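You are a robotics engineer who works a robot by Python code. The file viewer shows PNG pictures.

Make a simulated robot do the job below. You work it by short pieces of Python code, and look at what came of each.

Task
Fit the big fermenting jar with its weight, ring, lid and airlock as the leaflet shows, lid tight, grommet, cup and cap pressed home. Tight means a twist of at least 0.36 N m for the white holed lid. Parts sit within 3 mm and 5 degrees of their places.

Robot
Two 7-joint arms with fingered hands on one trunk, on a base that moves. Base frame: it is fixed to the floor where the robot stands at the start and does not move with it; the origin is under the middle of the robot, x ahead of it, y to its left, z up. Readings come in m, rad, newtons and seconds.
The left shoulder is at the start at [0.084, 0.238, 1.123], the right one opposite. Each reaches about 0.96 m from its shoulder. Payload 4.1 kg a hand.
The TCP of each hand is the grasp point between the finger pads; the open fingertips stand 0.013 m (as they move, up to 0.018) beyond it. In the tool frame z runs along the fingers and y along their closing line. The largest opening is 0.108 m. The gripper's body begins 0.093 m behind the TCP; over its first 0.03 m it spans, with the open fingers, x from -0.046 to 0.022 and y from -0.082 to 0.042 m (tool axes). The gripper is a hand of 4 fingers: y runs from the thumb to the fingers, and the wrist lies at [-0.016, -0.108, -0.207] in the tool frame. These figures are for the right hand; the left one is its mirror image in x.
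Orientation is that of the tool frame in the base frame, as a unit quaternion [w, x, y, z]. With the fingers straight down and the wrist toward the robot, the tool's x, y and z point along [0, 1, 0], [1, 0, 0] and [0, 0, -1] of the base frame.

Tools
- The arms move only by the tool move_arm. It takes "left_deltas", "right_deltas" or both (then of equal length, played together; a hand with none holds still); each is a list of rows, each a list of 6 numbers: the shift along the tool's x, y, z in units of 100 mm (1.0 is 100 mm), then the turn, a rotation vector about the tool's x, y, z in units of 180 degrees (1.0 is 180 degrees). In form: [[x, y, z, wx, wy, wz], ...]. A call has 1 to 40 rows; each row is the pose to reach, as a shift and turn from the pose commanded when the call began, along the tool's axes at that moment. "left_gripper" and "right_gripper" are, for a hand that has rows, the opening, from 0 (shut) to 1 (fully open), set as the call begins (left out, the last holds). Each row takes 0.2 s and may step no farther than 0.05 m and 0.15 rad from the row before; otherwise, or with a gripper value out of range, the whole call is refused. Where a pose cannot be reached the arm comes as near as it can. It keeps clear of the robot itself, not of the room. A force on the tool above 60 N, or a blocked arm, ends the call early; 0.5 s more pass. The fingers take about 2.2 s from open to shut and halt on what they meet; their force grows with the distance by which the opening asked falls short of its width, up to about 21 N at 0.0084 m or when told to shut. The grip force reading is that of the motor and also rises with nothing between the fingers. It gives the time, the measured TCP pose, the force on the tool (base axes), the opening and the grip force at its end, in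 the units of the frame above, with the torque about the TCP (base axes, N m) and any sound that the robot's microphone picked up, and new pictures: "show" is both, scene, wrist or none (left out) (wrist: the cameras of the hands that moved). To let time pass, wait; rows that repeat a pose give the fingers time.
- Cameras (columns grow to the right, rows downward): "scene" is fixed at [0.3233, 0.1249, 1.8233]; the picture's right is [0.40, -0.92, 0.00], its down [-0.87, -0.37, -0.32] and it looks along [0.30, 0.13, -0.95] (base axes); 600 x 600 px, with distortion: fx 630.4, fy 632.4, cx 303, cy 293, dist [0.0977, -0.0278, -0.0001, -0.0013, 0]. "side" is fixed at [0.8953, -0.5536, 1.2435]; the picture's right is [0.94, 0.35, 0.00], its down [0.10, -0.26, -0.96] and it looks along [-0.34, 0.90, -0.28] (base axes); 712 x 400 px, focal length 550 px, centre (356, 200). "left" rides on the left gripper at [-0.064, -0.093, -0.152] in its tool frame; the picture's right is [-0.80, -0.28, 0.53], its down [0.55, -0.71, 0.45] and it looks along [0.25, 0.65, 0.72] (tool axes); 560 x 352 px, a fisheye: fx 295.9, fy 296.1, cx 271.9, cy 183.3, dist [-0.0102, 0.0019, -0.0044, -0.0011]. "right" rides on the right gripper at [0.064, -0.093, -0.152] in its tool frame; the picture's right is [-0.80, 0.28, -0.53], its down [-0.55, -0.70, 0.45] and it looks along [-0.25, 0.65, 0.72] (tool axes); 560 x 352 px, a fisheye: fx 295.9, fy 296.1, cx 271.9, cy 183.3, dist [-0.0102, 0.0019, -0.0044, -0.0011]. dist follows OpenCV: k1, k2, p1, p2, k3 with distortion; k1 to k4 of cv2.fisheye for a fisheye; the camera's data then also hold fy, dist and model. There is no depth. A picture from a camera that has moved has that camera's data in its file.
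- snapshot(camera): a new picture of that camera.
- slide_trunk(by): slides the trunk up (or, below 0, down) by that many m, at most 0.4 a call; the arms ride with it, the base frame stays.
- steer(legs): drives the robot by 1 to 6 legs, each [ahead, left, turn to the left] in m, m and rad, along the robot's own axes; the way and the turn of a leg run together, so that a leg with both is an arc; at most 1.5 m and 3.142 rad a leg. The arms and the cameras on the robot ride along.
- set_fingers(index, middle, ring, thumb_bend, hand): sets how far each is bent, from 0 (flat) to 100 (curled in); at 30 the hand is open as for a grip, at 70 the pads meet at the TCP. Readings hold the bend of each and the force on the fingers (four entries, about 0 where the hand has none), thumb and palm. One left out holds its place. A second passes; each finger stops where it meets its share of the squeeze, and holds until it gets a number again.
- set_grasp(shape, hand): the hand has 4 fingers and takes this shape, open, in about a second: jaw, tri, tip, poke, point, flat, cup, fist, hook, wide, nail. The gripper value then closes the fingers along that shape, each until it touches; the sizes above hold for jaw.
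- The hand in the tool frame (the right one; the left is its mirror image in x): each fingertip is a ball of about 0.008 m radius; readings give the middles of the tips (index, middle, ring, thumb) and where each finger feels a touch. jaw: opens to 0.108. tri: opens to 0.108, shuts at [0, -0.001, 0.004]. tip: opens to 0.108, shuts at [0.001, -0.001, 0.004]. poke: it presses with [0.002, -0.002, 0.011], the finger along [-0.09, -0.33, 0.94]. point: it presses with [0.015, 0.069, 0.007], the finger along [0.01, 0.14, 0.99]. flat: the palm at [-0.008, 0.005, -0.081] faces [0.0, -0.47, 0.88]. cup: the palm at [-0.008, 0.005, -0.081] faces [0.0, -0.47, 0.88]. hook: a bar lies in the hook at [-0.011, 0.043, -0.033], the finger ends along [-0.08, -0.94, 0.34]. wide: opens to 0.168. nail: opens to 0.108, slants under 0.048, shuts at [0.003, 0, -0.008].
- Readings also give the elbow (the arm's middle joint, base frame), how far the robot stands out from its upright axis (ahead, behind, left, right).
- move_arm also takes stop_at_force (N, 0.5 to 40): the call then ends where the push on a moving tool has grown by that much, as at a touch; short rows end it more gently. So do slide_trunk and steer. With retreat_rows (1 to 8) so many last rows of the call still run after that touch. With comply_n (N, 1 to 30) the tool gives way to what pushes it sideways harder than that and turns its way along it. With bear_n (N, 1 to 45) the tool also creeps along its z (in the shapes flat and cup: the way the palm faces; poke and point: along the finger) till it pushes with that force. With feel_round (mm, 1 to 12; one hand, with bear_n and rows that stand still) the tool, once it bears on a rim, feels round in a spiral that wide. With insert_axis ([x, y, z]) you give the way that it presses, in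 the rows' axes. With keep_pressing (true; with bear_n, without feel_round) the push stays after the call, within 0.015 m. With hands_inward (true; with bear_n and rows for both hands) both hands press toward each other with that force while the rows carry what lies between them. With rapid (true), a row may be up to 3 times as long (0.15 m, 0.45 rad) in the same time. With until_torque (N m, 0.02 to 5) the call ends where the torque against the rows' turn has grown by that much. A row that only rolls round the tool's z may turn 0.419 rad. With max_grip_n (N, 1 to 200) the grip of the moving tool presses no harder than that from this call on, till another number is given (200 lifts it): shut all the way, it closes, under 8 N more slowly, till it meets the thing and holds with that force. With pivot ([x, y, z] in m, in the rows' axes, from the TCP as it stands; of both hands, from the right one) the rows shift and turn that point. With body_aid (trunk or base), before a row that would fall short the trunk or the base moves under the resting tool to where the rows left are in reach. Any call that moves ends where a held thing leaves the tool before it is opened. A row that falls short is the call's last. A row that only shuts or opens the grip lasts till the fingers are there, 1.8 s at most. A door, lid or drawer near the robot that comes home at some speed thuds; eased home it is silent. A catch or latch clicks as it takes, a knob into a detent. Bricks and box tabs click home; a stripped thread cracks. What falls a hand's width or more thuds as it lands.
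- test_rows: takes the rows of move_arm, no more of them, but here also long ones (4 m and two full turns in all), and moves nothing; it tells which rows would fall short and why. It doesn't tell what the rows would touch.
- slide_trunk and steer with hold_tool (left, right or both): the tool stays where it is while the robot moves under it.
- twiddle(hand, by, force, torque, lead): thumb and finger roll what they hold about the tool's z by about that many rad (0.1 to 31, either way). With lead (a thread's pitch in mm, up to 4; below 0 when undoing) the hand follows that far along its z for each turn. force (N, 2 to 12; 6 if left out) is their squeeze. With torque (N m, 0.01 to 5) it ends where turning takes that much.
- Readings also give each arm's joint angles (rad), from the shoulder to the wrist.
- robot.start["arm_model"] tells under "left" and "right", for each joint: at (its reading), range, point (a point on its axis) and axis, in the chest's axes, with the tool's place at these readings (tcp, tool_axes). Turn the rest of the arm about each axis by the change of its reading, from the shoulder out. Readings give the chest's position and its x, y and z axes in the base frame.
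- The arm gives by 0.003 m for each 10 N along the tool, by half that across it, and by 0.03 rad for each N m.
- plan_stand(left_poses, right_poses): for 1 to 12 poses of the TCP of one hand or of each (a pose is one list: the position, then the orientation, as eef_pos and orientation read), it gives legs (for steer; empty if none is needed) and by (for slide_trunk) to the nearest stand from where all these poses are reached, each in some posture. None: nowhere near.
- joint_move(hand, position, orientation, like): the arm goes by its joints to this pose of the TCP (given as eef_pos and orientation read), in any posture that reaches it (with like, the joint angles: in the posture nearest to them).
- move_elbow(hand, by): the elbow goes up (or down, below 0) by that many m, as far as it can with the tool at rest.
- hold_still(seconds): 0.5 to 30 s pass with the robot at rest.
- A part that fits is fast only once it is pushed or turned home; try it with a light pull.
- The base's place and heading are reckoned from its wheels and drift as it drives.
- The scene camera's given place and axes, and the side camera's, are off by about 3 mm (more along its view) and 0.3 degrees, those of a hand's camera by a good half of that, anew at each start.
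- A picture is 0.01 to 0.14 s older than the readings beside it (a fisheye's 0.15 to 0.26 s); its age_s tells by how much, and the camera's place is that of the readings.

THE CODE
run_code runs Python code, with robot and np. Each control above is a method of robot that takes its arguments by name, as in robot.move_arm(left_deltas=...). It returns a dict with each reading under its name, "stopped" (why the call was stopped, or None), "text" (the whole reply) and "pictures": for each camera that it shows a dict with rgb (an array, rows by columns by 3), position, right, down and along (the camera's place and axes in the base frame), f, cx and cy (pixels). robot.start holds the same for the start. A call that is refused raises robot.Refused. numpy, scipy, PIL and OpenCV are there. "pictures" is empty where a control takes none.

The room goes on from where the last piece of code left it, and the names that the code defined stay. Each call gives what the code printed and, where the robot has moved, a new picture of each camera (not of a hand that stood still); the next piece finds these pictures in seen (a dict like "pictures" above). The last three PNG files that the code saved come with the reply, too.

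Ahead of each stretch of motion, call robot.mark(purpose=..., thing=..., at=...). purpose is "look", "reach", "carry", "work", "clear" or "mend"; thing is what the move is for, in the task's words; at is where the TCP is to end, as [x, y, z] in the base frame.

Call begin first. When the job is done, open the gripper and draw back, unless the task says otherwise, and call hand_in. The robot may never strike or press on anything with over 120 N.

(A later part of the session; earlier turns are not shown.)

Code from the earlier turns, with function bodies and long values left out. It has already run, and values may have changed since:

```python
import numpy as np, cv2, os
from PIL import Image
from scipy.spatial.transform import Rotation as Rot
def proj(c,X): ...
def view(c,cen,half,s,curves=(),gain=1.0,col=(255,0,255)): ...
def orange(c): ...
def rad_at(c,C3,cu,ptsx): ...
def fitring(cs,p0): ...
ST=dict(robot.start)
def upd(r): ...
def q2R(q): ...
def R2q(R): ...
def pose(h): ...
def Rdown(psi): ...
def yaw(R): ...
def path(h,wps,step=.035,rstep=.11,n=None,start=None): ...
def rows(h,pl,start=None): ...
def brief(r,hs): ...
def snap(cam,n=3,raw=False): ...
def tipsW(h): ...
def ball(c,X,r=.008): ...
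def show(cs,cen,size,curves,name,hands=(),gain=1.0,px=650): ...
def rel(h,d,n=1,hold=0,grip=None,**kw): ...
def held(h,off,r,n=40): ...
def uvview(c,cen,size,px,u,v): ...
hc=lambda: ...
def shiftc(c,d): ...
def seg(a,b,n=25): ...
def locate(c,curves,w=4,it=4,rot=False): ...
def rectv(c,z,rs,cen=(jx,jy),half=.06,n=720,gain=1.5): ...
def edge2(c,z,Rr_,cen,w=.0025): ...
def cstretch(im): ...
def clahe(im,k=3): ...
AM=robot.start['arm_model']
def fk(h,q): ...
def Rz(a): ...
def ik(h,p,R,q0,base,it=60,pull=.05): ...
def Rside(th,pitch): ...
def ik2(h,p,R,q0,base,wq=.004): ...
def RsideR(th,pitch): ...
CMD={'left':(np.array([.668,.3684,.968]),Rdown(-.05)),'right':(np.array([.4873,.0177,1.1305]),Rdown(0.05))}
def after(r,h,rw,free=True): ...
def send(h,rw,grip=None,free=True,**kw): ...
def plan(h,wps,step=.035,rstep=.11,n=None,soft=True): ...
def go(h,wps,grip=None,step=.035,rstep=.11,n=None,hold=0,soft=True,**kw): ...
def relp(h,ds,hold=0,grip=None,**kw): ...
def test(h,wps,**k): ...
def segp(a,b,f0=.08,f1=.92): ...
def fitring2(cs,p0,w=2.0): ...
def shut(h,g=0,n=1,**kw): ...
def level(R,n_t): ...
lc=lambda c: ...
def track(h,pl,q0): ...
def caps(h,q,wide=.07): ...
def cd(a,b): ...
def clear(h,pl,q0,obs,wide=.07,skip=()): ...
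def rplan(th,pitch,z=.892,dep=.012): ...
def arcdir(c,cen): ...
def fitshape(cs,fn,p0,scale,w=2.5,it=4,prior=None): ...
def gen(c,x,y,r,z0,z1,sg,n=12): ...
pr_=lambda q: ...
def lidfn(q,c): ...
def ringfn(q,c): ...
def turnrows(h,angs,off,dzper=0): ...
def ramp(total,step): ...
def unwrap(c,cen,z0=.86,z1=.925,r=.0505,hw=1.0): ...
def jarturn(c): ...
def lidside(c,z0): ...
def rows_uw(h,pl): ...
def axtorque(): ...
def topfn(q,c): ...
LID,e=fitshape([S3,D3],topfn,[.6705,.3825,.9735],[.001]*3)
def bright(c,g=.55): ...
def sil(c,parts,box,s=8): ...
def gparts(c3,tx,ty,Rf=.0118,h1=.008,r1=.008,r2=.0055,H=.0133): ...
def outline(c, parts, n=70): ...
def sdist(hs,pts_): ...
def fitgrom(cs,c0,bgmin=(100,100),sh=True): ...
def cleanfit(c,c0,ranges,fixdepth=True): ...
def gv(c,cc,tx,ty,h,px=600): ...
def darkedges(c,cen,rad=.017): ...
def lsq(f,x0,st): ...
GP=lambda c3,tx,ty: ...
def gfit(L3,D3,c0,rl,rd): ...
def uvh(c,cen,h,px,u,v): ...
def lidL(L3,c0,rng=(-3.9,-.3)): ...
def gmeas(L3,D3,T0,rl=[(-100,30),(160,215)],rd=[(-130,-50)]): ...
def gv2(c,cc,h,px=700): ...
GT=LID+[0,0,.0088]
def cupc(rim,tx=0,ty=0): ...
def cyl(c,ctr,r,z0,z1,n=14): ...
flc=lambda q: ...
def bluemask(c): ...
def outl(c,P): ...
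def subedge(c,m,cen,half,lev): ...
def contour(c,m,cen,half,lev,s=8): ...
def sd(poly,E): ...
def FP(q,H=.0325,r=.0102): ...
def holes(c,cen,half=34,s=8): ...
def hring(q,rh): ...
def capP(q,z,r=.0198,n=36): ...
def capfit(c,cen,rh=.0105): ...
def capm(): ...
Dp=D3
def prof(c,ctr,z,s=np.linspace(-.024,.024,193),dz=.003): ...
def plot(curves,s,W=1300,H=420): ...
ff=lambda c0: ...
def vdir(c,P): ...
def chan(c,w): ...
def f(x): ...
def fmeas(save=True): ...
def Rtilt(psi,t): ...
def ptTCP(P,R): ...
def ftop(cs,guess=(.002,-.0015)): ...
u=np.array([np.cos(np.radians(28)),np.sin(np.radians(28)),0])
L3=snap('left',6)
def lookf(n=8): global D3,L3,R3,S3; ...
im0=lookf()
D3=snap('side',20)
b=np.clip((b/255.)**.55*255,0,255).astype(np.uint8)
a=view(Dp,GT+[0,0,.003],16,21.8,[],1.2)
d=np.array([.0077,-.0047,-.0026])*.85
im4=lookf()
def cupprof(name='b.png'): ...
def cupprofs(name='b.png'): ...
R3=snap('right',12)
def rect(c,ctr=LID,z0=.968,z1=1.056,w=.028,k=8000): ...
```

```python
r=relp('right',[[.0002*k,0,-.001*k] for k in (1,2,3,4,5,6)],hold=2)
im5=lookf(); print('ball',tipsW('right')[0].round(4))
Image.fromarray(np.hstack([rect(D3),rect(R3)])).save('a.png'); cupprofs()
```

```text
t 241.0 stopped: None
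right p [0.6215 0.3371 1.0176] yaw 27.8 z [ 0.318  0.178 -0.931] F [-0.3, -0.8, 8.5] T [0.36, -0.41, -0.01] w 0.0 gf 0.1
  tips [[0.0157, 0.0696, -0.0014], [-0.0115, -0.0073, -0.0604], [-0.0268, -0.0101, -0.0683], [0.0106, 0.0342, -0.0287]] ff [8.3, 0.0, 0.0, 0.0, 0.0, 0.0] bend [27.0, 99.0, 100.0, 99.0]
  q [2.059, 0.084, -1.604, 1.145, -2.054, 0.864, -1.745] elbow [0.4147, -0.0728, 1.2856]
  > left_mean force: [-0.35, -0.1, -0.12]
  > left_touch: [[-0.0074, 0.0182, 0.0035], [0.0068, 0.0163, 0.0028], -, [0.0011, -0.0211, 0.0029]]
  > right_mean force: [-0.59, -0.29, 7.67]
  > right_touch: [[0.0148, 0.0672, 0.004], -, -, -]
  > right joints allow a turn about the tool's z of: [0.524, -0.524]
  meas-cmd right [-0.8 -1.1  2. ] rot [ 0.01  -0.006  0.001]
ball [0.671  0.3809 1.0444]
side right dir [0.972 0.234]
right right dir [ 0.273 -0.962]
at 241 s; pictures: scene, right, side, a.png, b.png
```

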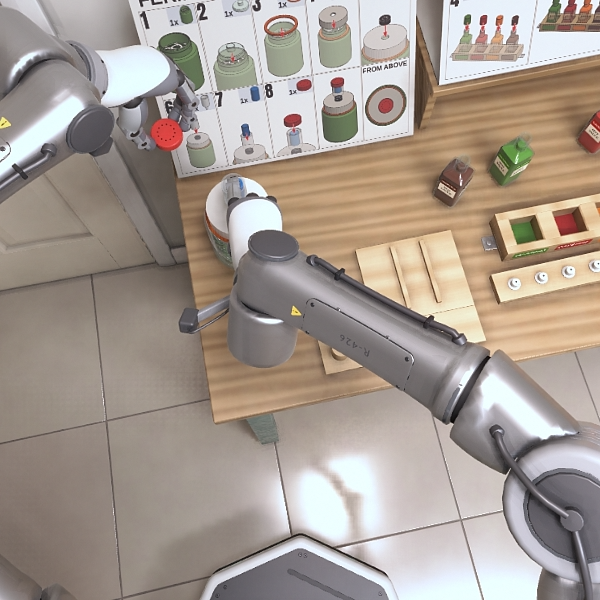

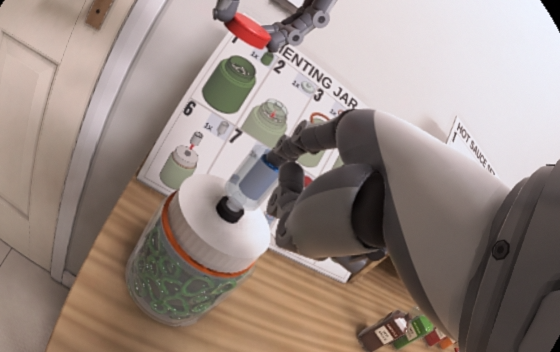

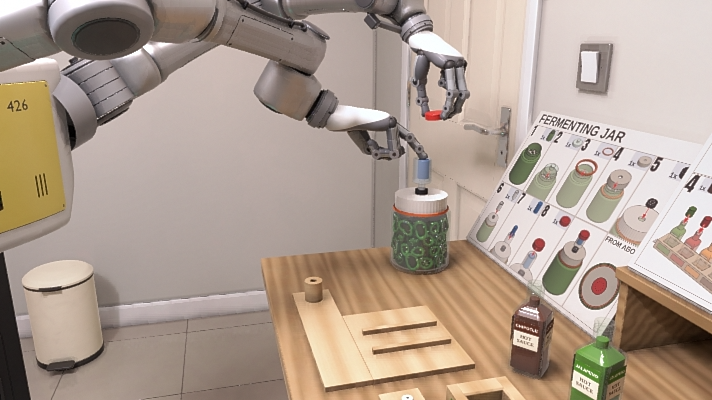

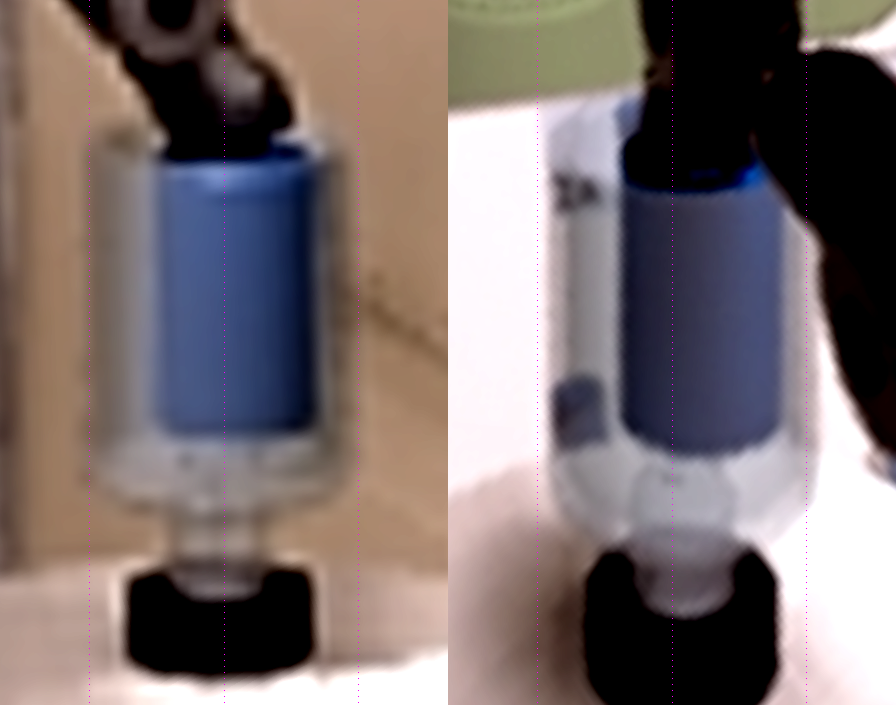

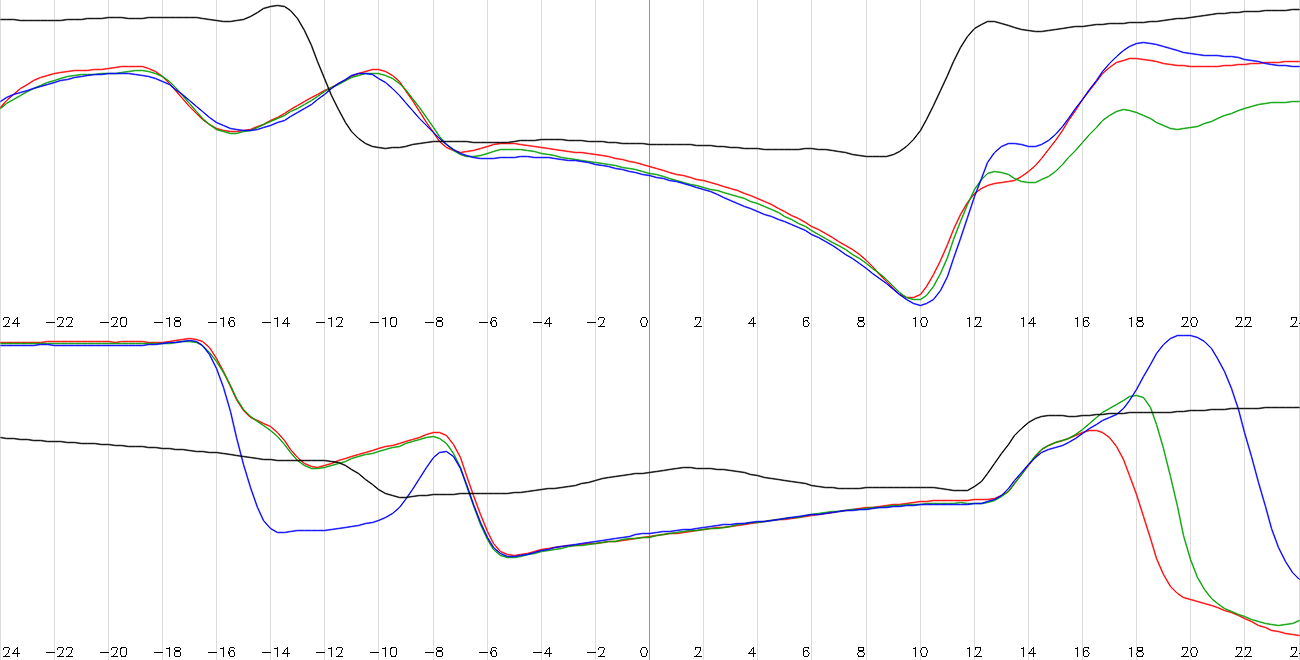

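```python
r=relp('right',[np.array([0,0,-.001*k])-u*.00013*k for k in (1.5,3,4.5,6,7.5,9)],hold=2)
im5=lookf(); print('ball',tipsW('right')[0].round(4))
Image.fromarray(np.hstack([rect(D3),rect(R3)])).save('a.png')
```

```text
t 243.1 stopped: None
right p [0.6227 0.3382 1.0158] yaw 27.7 z [ 0.336  0.193 -0.922] F [-0.6, -2.6, 17.9] T [0.8, -0.91, -0.03] w 0.0 gf 0.0
  tips [[0.015, 0.0701, -0.001], [-0.0115, -0.0073, -0.0604], [-0.0268, -0.0101, -0.0683], [0.0106, 0.0342, -0.0287]] ff [17.9, 0.0, 0.0, 0.0, 0.1, 0.0] bend [26.0, 99.0, 100.0, 99.0]
  q [2.058, 0.079, -1.613, 1.157, -2.098, 0.859, -1.695] elbow [0.4145, -0.0702, 1.2846]
  > left_mean force: [0.14, -0.23, -0.11]
  > left_touch: [[-0.0075, 0.0169, 0.0033], [0.007, 0.0154, 0.003], -, [0.0006, -0.0206, 0.0044]]
  > right_mean force: [-0.91, -1.52, 17.35]
  > right_touch: [[0.0152, 0.0692, 0.002], -, -, -]
  > right joints allow a turn about the tool's z of: [0.524, -0.524]
  meas-cmd right [1.6 0.9 8.7] rot [ 0.024 -0.024  0.001]
ball [0.6725 0.3813 1.0441]
at 243 s; pictures: scene, right, side, a.png
```

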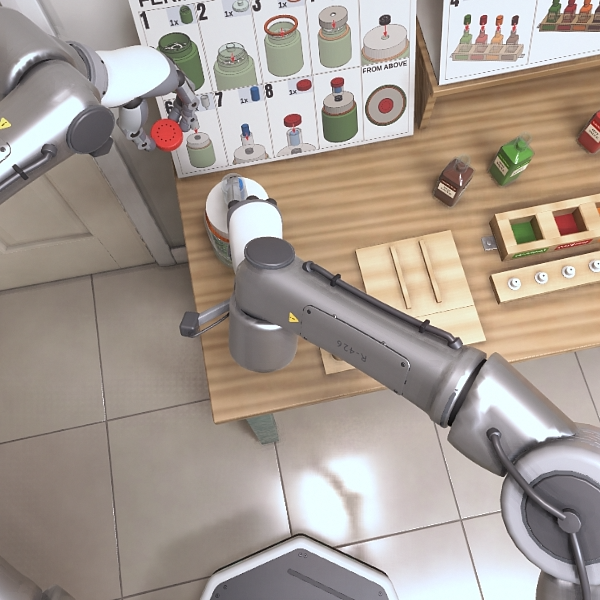

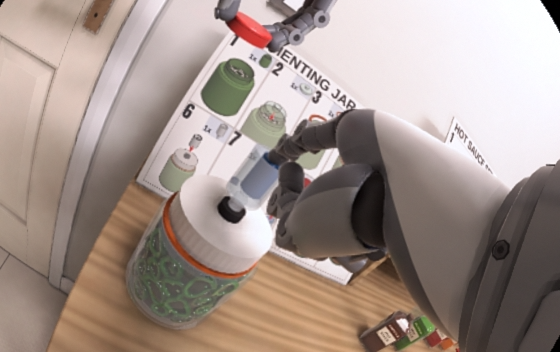

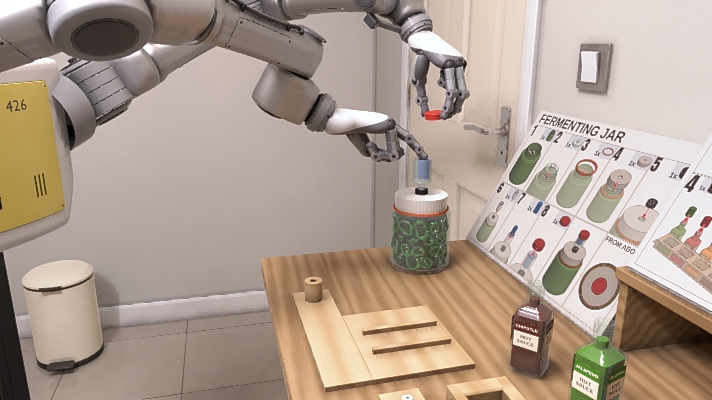

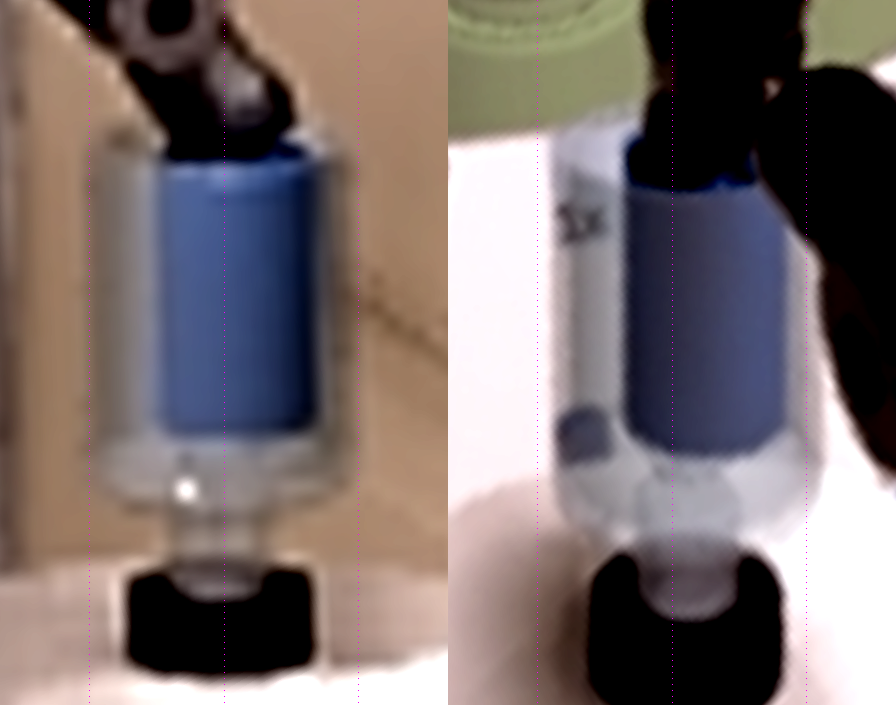

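```python
r=relp('right',[np.array([0,-.0001*k,-.001*k])-u*.00018*k for k in (1.5,3,4.5)],hold=2)
im5=lookf(4); print('ball',tipsW('right')[0].round(4))
Image.fromarray(np.hstack([rect(D3),rect(R3)])).save('a.png')
```

```text
t 244.6 stopped: None
right p [0.6211 0.3376 1.0149] yaw 27.6 z [ 0.344  0.198 -0.918] F [-0.2, -0.8, 24.0] T [0.96, -1.1, -0.06] w 0.0 gf 0.1
  tips [[0.015, 0.0701, -0.001], [-0.0115, -0.0073, -0.0604], [-0.0268, -0.0101, -0.0683], [0.0106, 0.0342, -0.0287]] ff [23.1, 0.1, 0.0, 0.0, 0.0, 0.0] bend [26.0, 99.0, 100.0, 99.0]
  q [2.058, 0.08, -1.618, 1.169, -2.119, 0.859, -1.67] elbow [0.4145, -0.0702, 1.2846]
  > left_mean force: [0.04, 0.09, -0.01]
  > left_touch: [[-0.0066, 0.0181, 0.0039], [0.0067, 0.0161, 0.0025], -, [0.0014, -0.0208, 0.0041]]
  > right_mean force: [0.38, -0.63, 22.47]
  > right_touch: [[0.0157, 0.0694, 0.0031], -, -, -]
  > right joints allow a turn about the tool's z of: [0.524, -0.524]
  meas-cmd right [ 0.3  0.9 10.1] rot [ 0.023 -0.026 -0.001]
ball [0.6708 0.3804 1.0438]
at 245 s; pictures: scene, side, a.png
```

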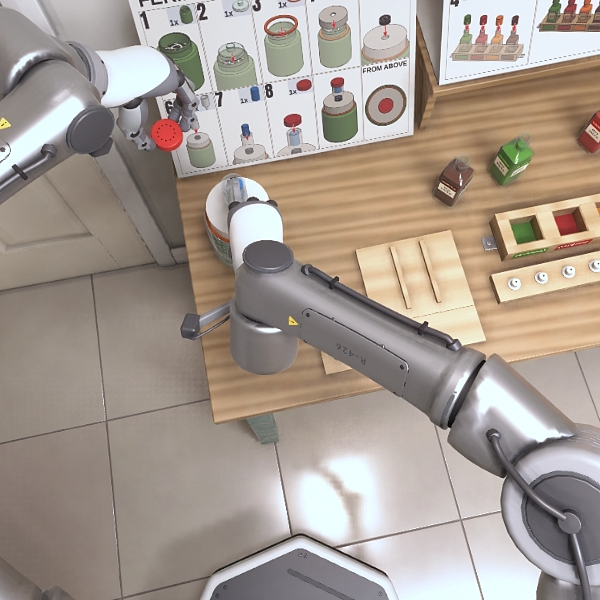

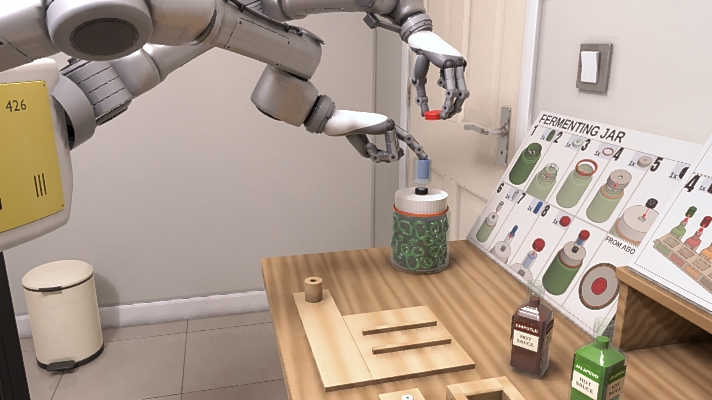

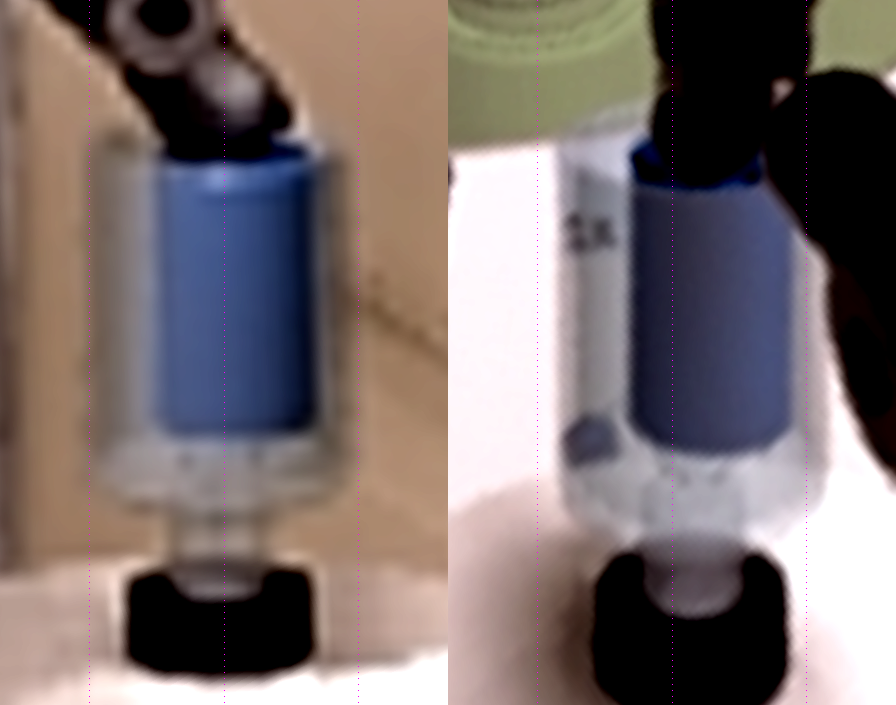

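```python
tot=np.array([0,.0004,.0195])+u*.0026
r=relp('right',[tot*k for k in (.15,.35,.55,.75,.9,1)],hold=1)
im6=lookf(4); print('ball',tipsW('right')[0].round(4))
Image.fromarray(np.hstack([rect(D3),rect(R3)])).save('a.png')
```

```text
t 246.5 stopped: None
right p [0.6237 0.3393 1.0258] yaw 27.7 z [ 0.325  0.182 -0.928] F [0.8, -0.1, 11.4] T [0.44, -0.49, 0.0] w 0.1039 gf 0.0
  tips [[0.0131, 0.0576, 0.0028], [-0.0115, -0.0073, -0.0604], [-0.0268, -0.0101, -0.0683], [0.0106, 0.0342, -0.0287]] ff [11.4, 0.1, 0.0, 0.0, 0.0, 0.0] bend [34.0, 99.0, 100.0, 99.0]
  q [2.066, 0.087, -1.597, 1.136, -2.049, 0.864, -1.754] elbow [0.4148, -0.0706, 1.2888]
  > left_touch: [[-0.0073, 0.0179, 0.0034], [0.0069, 0.0158, 0.0033], -, [0.0013, -0.0214, 0.0034]]
  > right_touch: [[0.0144, 0.0577, 0.0089], -, -, -]
  > right joints allow a turn about the tool's z of: [0.349, -0.524]
  meas-cmd right [ 0.6  0.7 -1. ] rot [ 0.001  0.    -0.   ]
ball [0.6658 0.3762 1.0448]
at 247 s; pictures: scene, right, side, a.png
```

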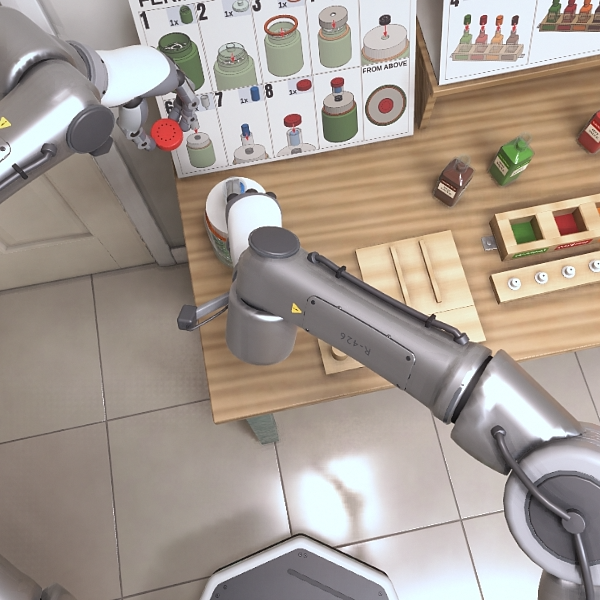

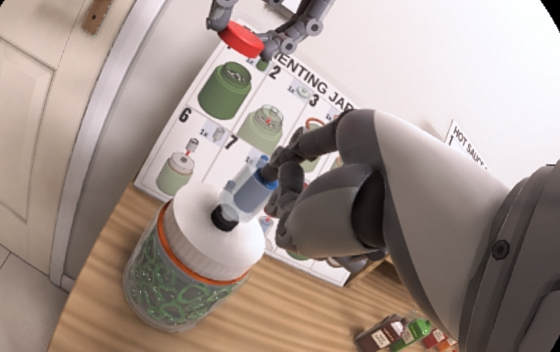

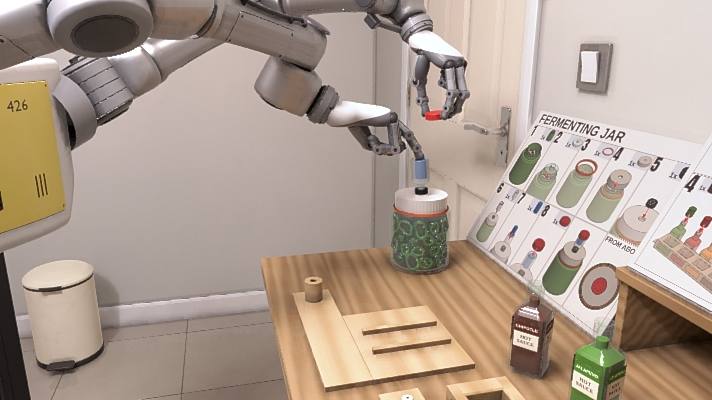

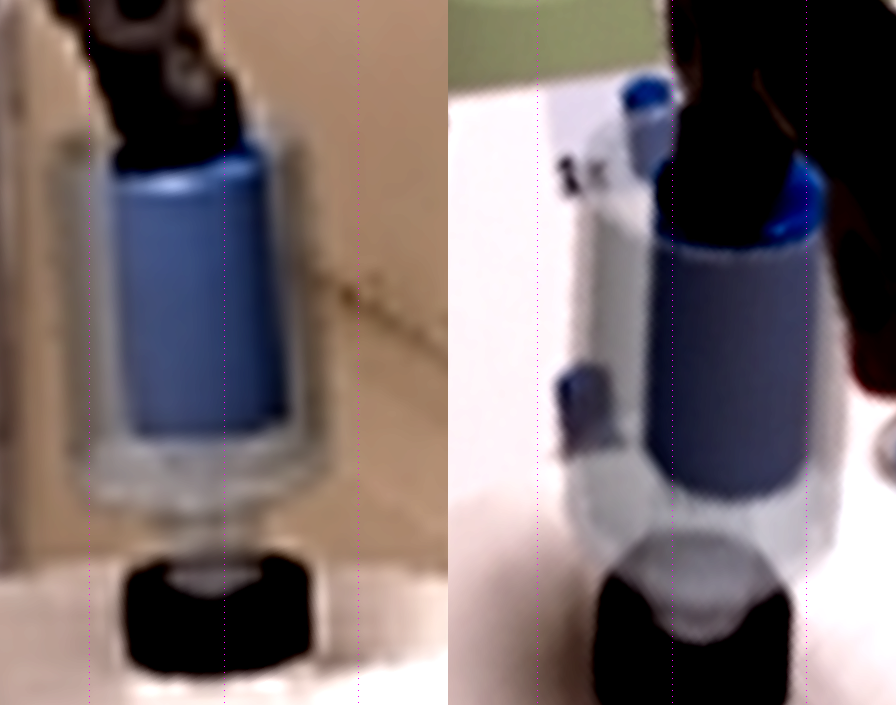

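```python
r=upd(robot.hold_still(seconds=0.6)); brief(r,['right'])
im6=lookf(4); print('ball',tipsW('right')[0].round(4))
Image.fromarray(np.hstack([rect(D3),rect(R3)])).save('a.png')
```

```text
t 247.3 stopped: None
right p [0.6229 0.3385 1.0233] yaw 27.8 z [ 0.315  0.173 -0.933] F [0.6, -0.4, 4.9] T [0.18, -0.23, -0.01] w 0.1039 gf 0.1
  tips [[0.0144, 0.063, 0.0022], [-0.0115, -0.0073, -0.0604], [-0.0268, -0.0101, -0.0683], [0.0106, 0.0342, -0.0287]] ff [5.1, 0.0, 0.0, 0.0, 0.0, 0.0] bend [30.0, 99.0, 100.0, 99.0]
  q [2.063, 0.084, -1.597, 1.133, -2.037, 0.866, -1.768] elbow [0.4153, -0.0732, 1.2857]
  > left_mean force: [0.12, 0.27, -0.13]
  > left_touch: [[-0.0073, 0.0177, 0.0044], [0.006, 0.0156, 0.0032], -, [0.0007, -0.021, 0.0034]]
  > right_mean force: [0.3, 0.41, 7.4]
  > right_touch: [[0.0135, 0.062, 0.0072], -, -, -]
ball [0.6688 0.379  1.044 ]
at 247 s; pictures: scene, right, side, a.png
```

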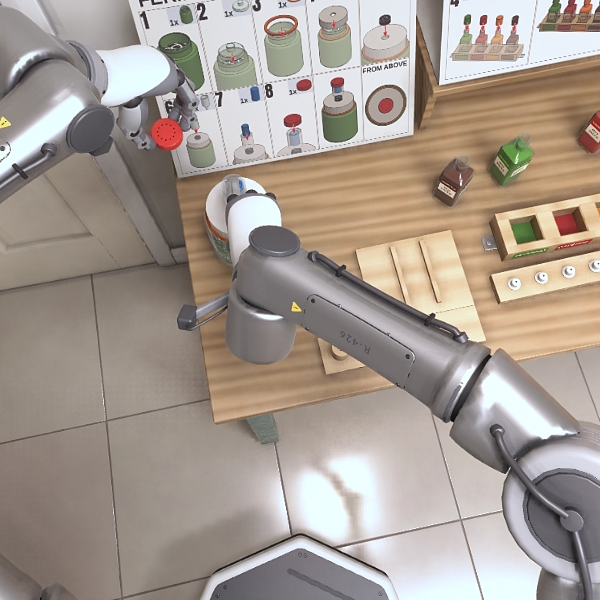

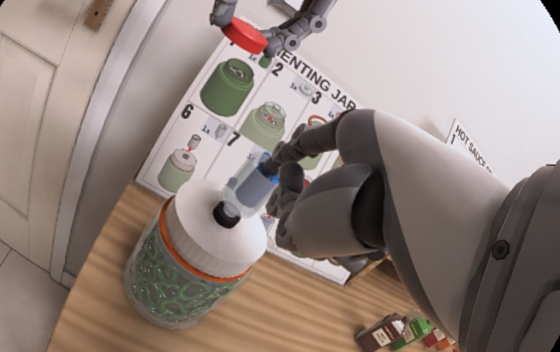

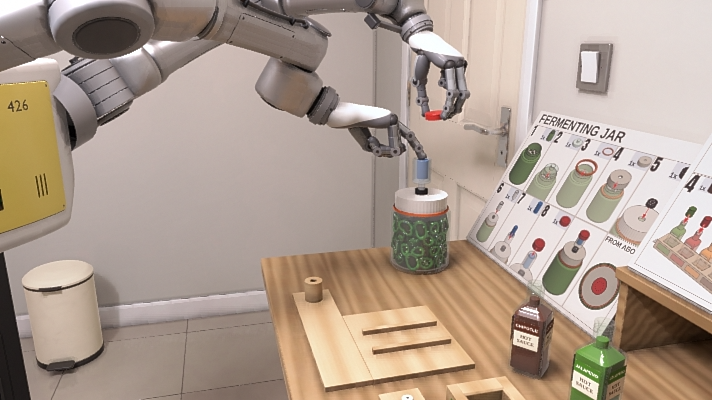

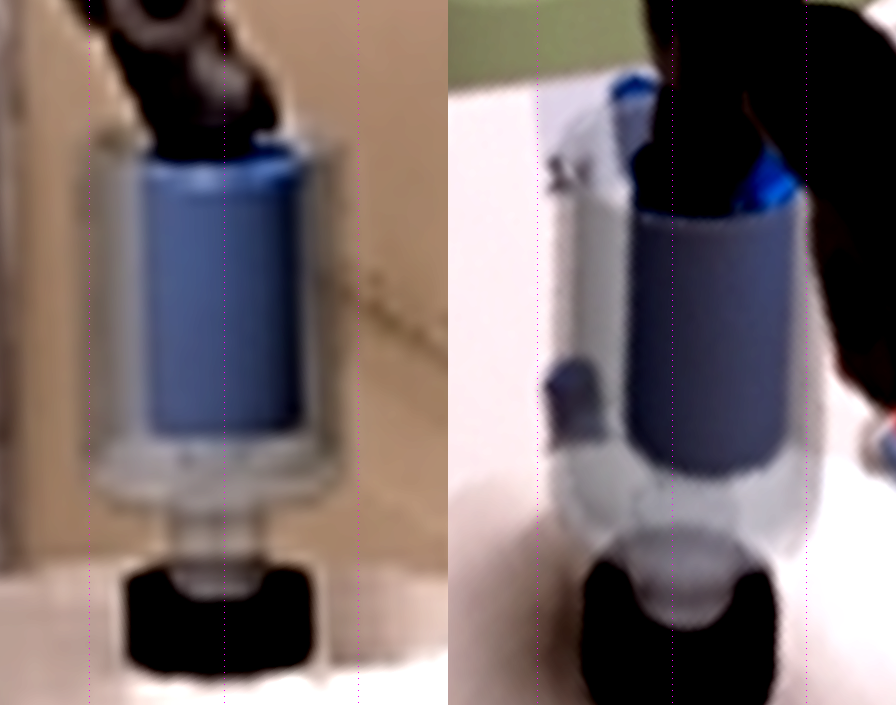

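```python
def Rside(psi,t,tx=0):
    R=Rtilt(psi,tx); a=np.radians(psi); y=np.array([np.cos(a),np.sin(a),0])
    Rr=Rot.from_rotvec(y*np.radians(t)).as_matrix()@R
    return Rr
CMD['right']=(np.array([.6226,.3384,1.0222]),Rtilt(27.9,20.6))
print(np.array(AM['right']['range']).round(2).tolist())
G=np.array([.6707,.3839,1.025])
obs=caps('left',ST['left_joint angles'],.03)
for psi,t,tx in ((30,0,0),(45,0,0),(35,0,8),(15,20,0),(0,25,0),(0,35,0),(-20,30,0),(-40,35,0)):
    Rg=Rside(psi,t,tx); print('---',psi,t,tx,'z',Rg[:,2].round(2),'turn',np.degrees(Rot.from_matrix(Rg@CMD['right'][1].T).magnitude()).round(0))
    wp=[(CMD['right'][0]+[0,0,.04],None),(G+[0,0,.045],Rg),(G,Rg)]
    r=robot.test_rows(right_deltas=plan('right',wp)); print(r['text'].split('\n')[0][:230])
    clear('right',path('right',wp,start=CMD['right']),ST['right_joint angles'],{k:obs[k] for k in ('fing','thumb','palm','cam')},wide=.04)
```

```text
[[-1.15, 2.97], [-0.4, 2.57], [-2.57, 2.57], [0.03, 2.51], [-2.86, 2.86], [-2.01, 2.01], [-3.0, 3.0]]
--- 30 0 0 z [ 0.  0. -1.] turn 21.0
right hand would fall short: row 5, 6, 7, 8, 9 (row 5: the arm would meet the robot's body; short by 0.013 m and 0.052 rad; no clear posture reaches the last pose from here; it does with the base 0.071 m ahead and 0.071 to the lef
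 q end [ 1.84 -0.38 -2.55  0.05 -0.32  1.25 -2.88] err 0.2136 {'fing': (np.float64(0.019), 'fing', 4), 'thumb': (np.float64(0.05), 'fing', 6), 'palm': (np.float64(0.043), 'fing', 4), 'cam': (np.float64(0.034), 'cam', 5), 'table': (np.float64(0.102), 'palm', 7)}
--- 45 0 0 z [ 0.  0. -1.] turn 27.0
right hand would fall short: row 6, 7, 8, 9, 10 (row 6: the arm would meet the robot's body; short by 0.011 m and 0.07 rad; no clear posture reaches the last pose from here; it does with the base 0.1 m ahead and 0.0 to the left; i
 q end [ 1.94 -0.29 -2.46  0.05 -0.23  1.04 -2.98] err 0.1327 {'fing': (np.float64(0.015), 'fing', 6), 'thumb': (np.float64(0.051), 'fing', 6), 'palm': (np.float64(0.043), 'fing', 6), 'cam': (np.float64(0.037), 'cam', 6), 'table': (np.float64(0.184), 'palm', 7)}
--- 35 0 8 z [ 0.11  0.08 -0.99] turn 14.0
right hand would fall short: row 5, 6, 7, 8 (row 5: the arm would meet the robot's body; short by 0.006 m and 0.035 rad; another posture of the arm reaches the last pose; with body_aid the robot looks for a place from which the ro
 q end [ 1.94 -0.25 -1.32  0.22 -1.57  0.91 -2.83] err 0.0007 {'fing': (np.float64(0.011), 'fing', 4), 'thumb': (np.float64(0.054), 'fing', 4), 'palm': (np.float64(0.039), 'fing', 4), 'cam': (np.float64(0.045), 'cam', 4), 'table': (np.float64(0.233), 'palm', 6)}
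--- 15 20 0 z [-0.09  0.33 -0.94] turn 30.0
every row is in reach
 q end [ 1.89 -0.22 -1.26  0.24 -1.54  0.95 -2.43] err 0.0001 {'fing': (np.float64(0.03), 'fing', 6), 'thumb': (np.float64(0.074), 'fing', 5), 'palm': (np.float64(0.068), 'palm', 6), 'cam': (np.float64(0.033), 'cam', 6), 'table': (np.float64(0.225), 'palm', 9)}
--- 0 25 0 z [ 0.    0.42 -0.91] turn 39.0
every row is in reach
 q end [ 1.93 -0.15 -1.38  0.43 -1.66  0.95 -1.92] err 0.0 {'fing': (np.float64(0.039), 'fing', 7), 'thumb': (np.float64(0.077), 'thumb', 8), 'palm': (np.float64(0.069), 'cam', 8), 'cam': (np.float64(0.023), 'cam', 7), 'table': (np.float64(0.221), 'palm', 10)}
--- 0 35 0 z [ 0.    0.57 -0.82] turn 45.0
every row is in reach
 q end [ 1.87 -0.03 -1.39  0.67 -1.73  0.81 -1.7 ] err 0.0 {'fing': (np.float64(0.041), 'fing', 8), 'thumb': (np.float64(0.078), 'thumb', 9), 'palm': (np.float64(0.088), 'fing', 6), 'cam': (np.float64(0.047), 'cam', 8), 'table': (np.float64(0.212), 'palm', 11)}
--- -20 30 0 z [ 0.17  0.47 -0.87] turn 55.0
every row is in reach
 q end [ 1.99 -0.21 -1.45  0.45 -1.8   1.07 -1.42] err 0.0 {'fing': (np.float64(0.051), 'fing', 9), 'thumb': (np.float64(0.065), 'cam', 13), 'palm': (np.float64(0.053), 'cam', 11), 'cam': (np.float64(0.007), 'cam', 10), 'table': (np.float64(0.217), 'palm', 13)}
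--- -40 35 0 z [ 0.37  0.44 -0.82] turn 72.0
right hand would fall short: row 12, 13, 14, 15, 16, 17 (row 12: the arm would meet the robot's body; short by 0.005 m and 0.105 rad; no clear posture reaches the last pose from here; it does with the base 0.1 m ahead and 0.0 to t
 q end [ 1.98 -0.38 -0.93  0.23 -2.45  1.29 -1.16] err 0.0175 {'fing': (np.float64(0.049), 'thumb', 13), 'thumb': (np.float64(0.049), 'cam', 15), 'palm': (np.float64(0.039), 'cam', 12), 'cam': (np.float64(-0.006), 'cam', 12), 'table': (np.float64(0.216), 'palm', 15)}
at 247 s; pictures: scene, side
```

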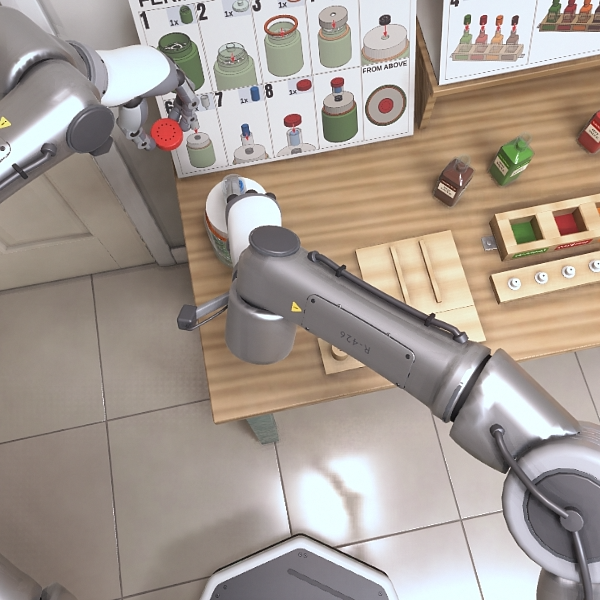

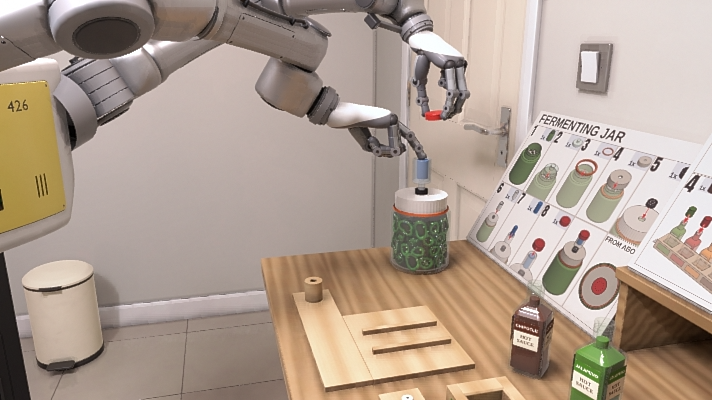

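```python
robot.mark(purpose='clear',thing='blue float',at=[0.52,-0.11,1.10])
r=relp('right',[[0,0,.0015],[0,0,.0035],[0,0,.007],[0,0,.013],[-.001,-.002,.023]])
L3=snap('left',4); D3=snap('side',10); R3=snap('right',6)
Image.fromarray(np.hstack([rect(D3),rect(R3)])).save('a.png')
print(CMD['right'][0], pose('right')[0])
```

```text
t 248.9 stopped: None
right p [0.6223 0.3384 1.043 ] yaw 28.1 z [ 0.308  0.165 -0.937] F [-0.5, -0.3, 0.1] T [-0.04, -0.02, -0.02] w 0.0001 gf 0.0
  tips [[0.0156, 0.0665, 0.0004], [-0.0115, -0.0073, -0.0604], [-0.0268, -0.0101, -0.0683], [0.0106, 0.0342, -0.0287]] ff [0.0, 0.0, 0.0, 0.0, 0.1, 0.0] bend [28.0, 99.0, 100.0, 99.0]
  q [2.082, 0.101, -1.576, 1.122, -1.984, 0.881, -1.827] elbow [0.4129, -0.077, 1.2939]
  > left_touch: [[-0.0069, 0.018, 0.0039], [0.0058, 0.0166, 0.0027], -, [0.0011, -0.0207, 0.0036]]
  > right joints allow a turn about the tool's z of: [0.349, -0.524]
  meas-cmd right [ 0.7  2.  -2.2] rot [-0.001  0.003  0.004]
[0.621775 0.3369   1.04465 ] [0.6223 0.3384 1.043 ]
at 249 s; pictures: scene, right, side, a.png
```

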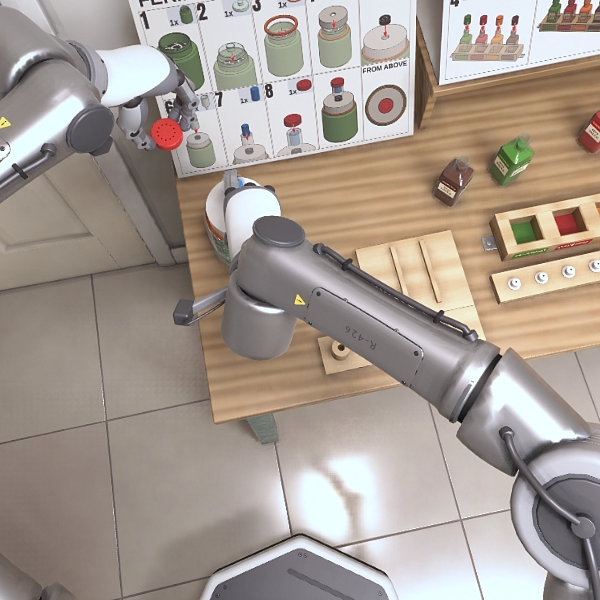

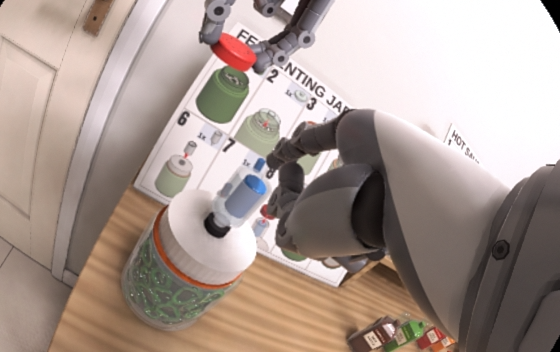

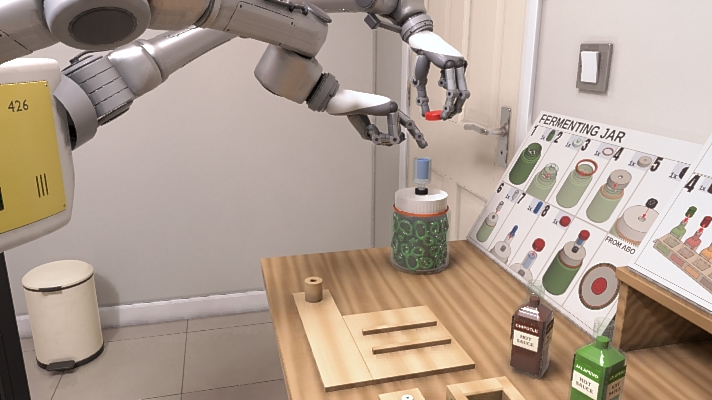

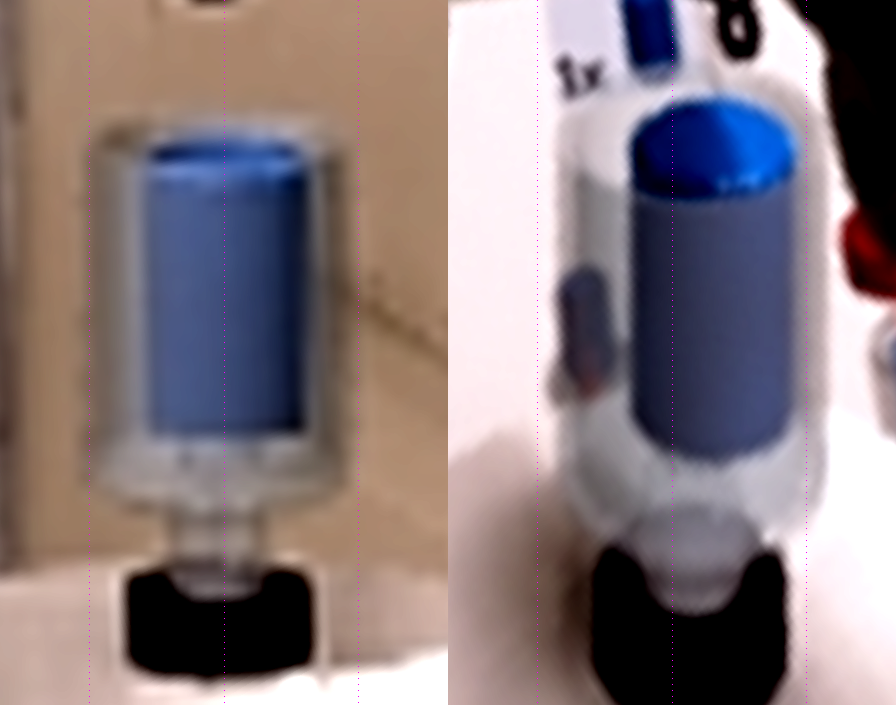

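```python
Rh=Rside(-15,10,20)
wpR=[([.605,.30,1.075],Rtilt(25,20)),([.555,.13,1.105],Rside(5,5,20)),([.52,-.06,1.11],Rh)]
CD=np.array([.632,.235,.84])
wpL=[([.668,.41,1.10],Rdown(-22)),([.65,.32,1.075],Rdown(-22)),([.634,.245,.97],Rdown(-22)),(CD+[0,0,.05],Rdown(-22)),(CD+[0,0,.022],Rdown(-22))]
test('right',wpR); tr=track('right',path('right',wpR,start=CMD['right']),ST['right_joint angles'])
obs={'R'+k:v for k,v in caps('right',tr[-1][0]).items()}
obs['jar']=(np.array([.671,.384,.86]),np.array([.671,.384,.93]),.06); obs['cup']=(np.array([.671,.384,.98]),np.array([.671,.384,1.025]),.02); obs['stand']=(np.array([.5557,.166,.85]),np.array([.5557,.166,.87]),.015)
clear('left',path('left',wpL,start=CMD['left']),ST['left_joint angles'],obs,wide=.03);
```

```text
every row is in reach
right fingertips at the last pose, as now bent (base frame): [[0.584, -0.067, 1.133], [0.489, -0.073, 1.16], [0.479, -0.088, 1.163], [0.543, -0.063, 1.148]]
 q end [ 1.6   1.26 -1.98  2.11  0.74 -0.59  1.31] err 0.0 {'Rupper': (np.float64(0.487), 'upper', 9), 'Relbow': (np.float64(0.566), 'j6', 7), 'Rfore': (np.float64(0.267), 'j6', 7), 'Rj6': (np.float64(0.258), 'j6', 7), 'Rj7': (np.float64(0.264), 'cam', 8), 'Rpalm': (np.float64(0.243), 'cam', 9), 'Rcam': (np.float64(0.208), 'j6', 8), 'Rfing': (np.float64(0.252), 'cam', 9), 'Rthumb': (np.float64(0.221), 'cam', 11), 'jar': (np.float64(0.043), 'palm', 13), 'cup': (np.float64(0.028), 'fing', 3), 'stand': (np.float64(0.064), 'thumb', 13), 'table': (np.float64(0.072), 'palm', 13)}
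at 249 s; pictures: scene, side
```

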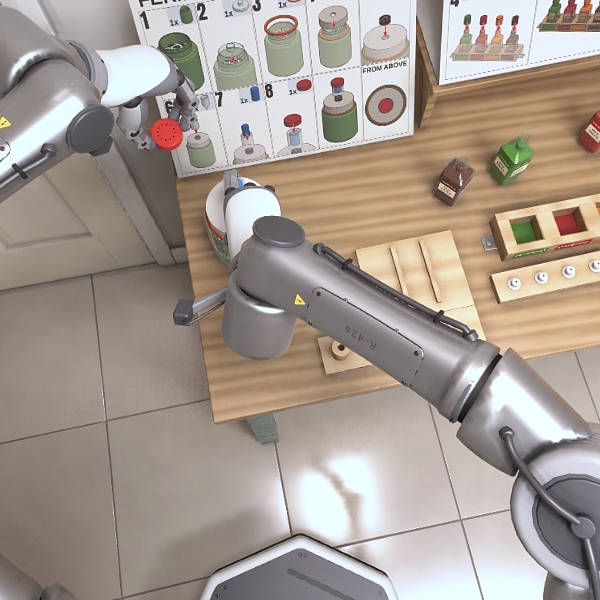

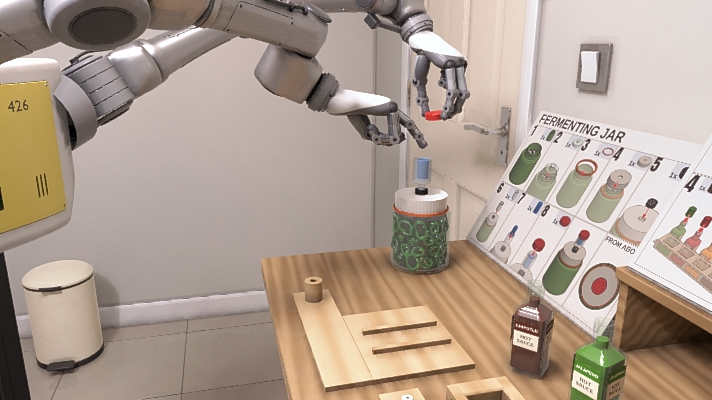

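```python
robot.mark(purpose='clear',thing='blue float',at=[0.53,-0.02,1.11])
wpR[-1]=([.53,-.02,1.11],Rside(-10,8,20))
r=go('right',wpR)
robot.mark(purpose='mend',thing='red cap',at=[0.632,0.235,0.856])
r=go('left',wpL,step=.03)
r=relp('left',[[0,0,-.002],[0,0,-.004],[0,0,-.0055],[0,0,-.007],[0,0,-.0085]],stop_at_force=2)
L3=snap('left',4); D3=snap('side',6); p,R=pose('left')
show([D3,L3],p-[0,0,.006],.045,[],'a.png',px=600)
```

```text
t 252.2 stopped: None
right p [ 0.5312 -0.02    1.1078] yaw -12.7 z [ 0.356  0.071 -0.932] F [0.3, -0.4, 0.3] T [0.01, -0.01, 0.02] w 0.0001 gf 0.1
  tips [[0.0156, 0.0665, 0.0004], [-0.0115, -0.0073, -0.0604], [-0.0268, -0.0101, -0.0683], [0.0106, 0.0342, -0.0287]] ff [0.0, 0.1, 0.0, 0.0, 0.0, 0.0] bend [28.0, 99.0, 100.0, 99.0]
  q [2.26, 0.836, -1.644, 2.138, -1.929, 1.426, -1.056] elbow [0.3547, -0.326, 1.4184]
  > left_touch: [[-0.0077, 0.0182, 0.0043], [0.0059, 0.017, 0.0032], -, [0.0016, -0.0209, 0.0043]]
  > right joints allow a turn about the tool's z of: [5.061, -1.222]
  meas-cmd right [ 1.2  0.  -2.2] rot [0.    0.004 0.004]
t 256.1 stopped: None
left p [0.6325 0.2378 0.8636] yaw -21.9 z [ 0.004 -0.002 -1.   ] F [-0.6, -0.5, 0.3] T [0.04, -0.04, -0.05] w 0.0309 gf 6.8
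  tips [[-0.0102, 0.0212, 0.004], [0.0081, 0.0207, 0.004], [0.027, -0.0047, -0.0702], [0.0019, -0.027, 0.0038]] ff [5.0, 3.1, 0.1, 0.0, 7.1, 0.0] bend [59.0, 61.0, 100.0, 56.0]
  q [1.573, 1.274, -1.96, 2.112, 0.71, -0.602, 1.312] elbow [0.3313, 0.5227, 1.222]
  > left_touch: [[-0.0084, 0.0175, 0.0036], [0.0067, 0.0152, 0.0033], -, [0.0004, -0.021, 0.0035]]
  > left joints allow a turn about the tool's z of: [0.524, -2.094]
  meas-cmd left [0.5 2.8 1.6] rot [-0.002 -0.004  0.002]
t 257.6 stopped: None
left p [0.6331 0.2353 0.8554] yaw -21.9 z [ 0.004 -0.002 -1.   ] F [-0.7, 0.8, 0.1] T [0.0, 0.0, 0.03] w 0.0306 gf 7.1
  tips [[-0.0102, 0.0212, 0.004], [0.0081, 0.0207, 0.004], [0.027, -0.0047, -0.0702], [0.0019, -0.027, 0.0038]] ff [5.1, 2.9, 0.0, 0.1, 7.1, 0.1] bend [59.0, 61.0, 100.0, 57.0]
  q [1.55, 1.262, -1.951, 2.1, 0.689, -0.6, 1.325] elbow [0.3357, 0.5212, 1.2161]
  > left_touch: [[-0.0088, 0.0171, 0.0037], [0.007, 0.0159, 0.0027], -, [0.0004, -0.0214, 0.0036]]
  > left joints allow a turn about the tool's z of: [0.524, -2.094]
  meas-cmd left [ 1.  -0.4  1.5] rot [-0.002 -0.003  0.002]
at 258 s; pictures: scene, right, left, side, a.png
```

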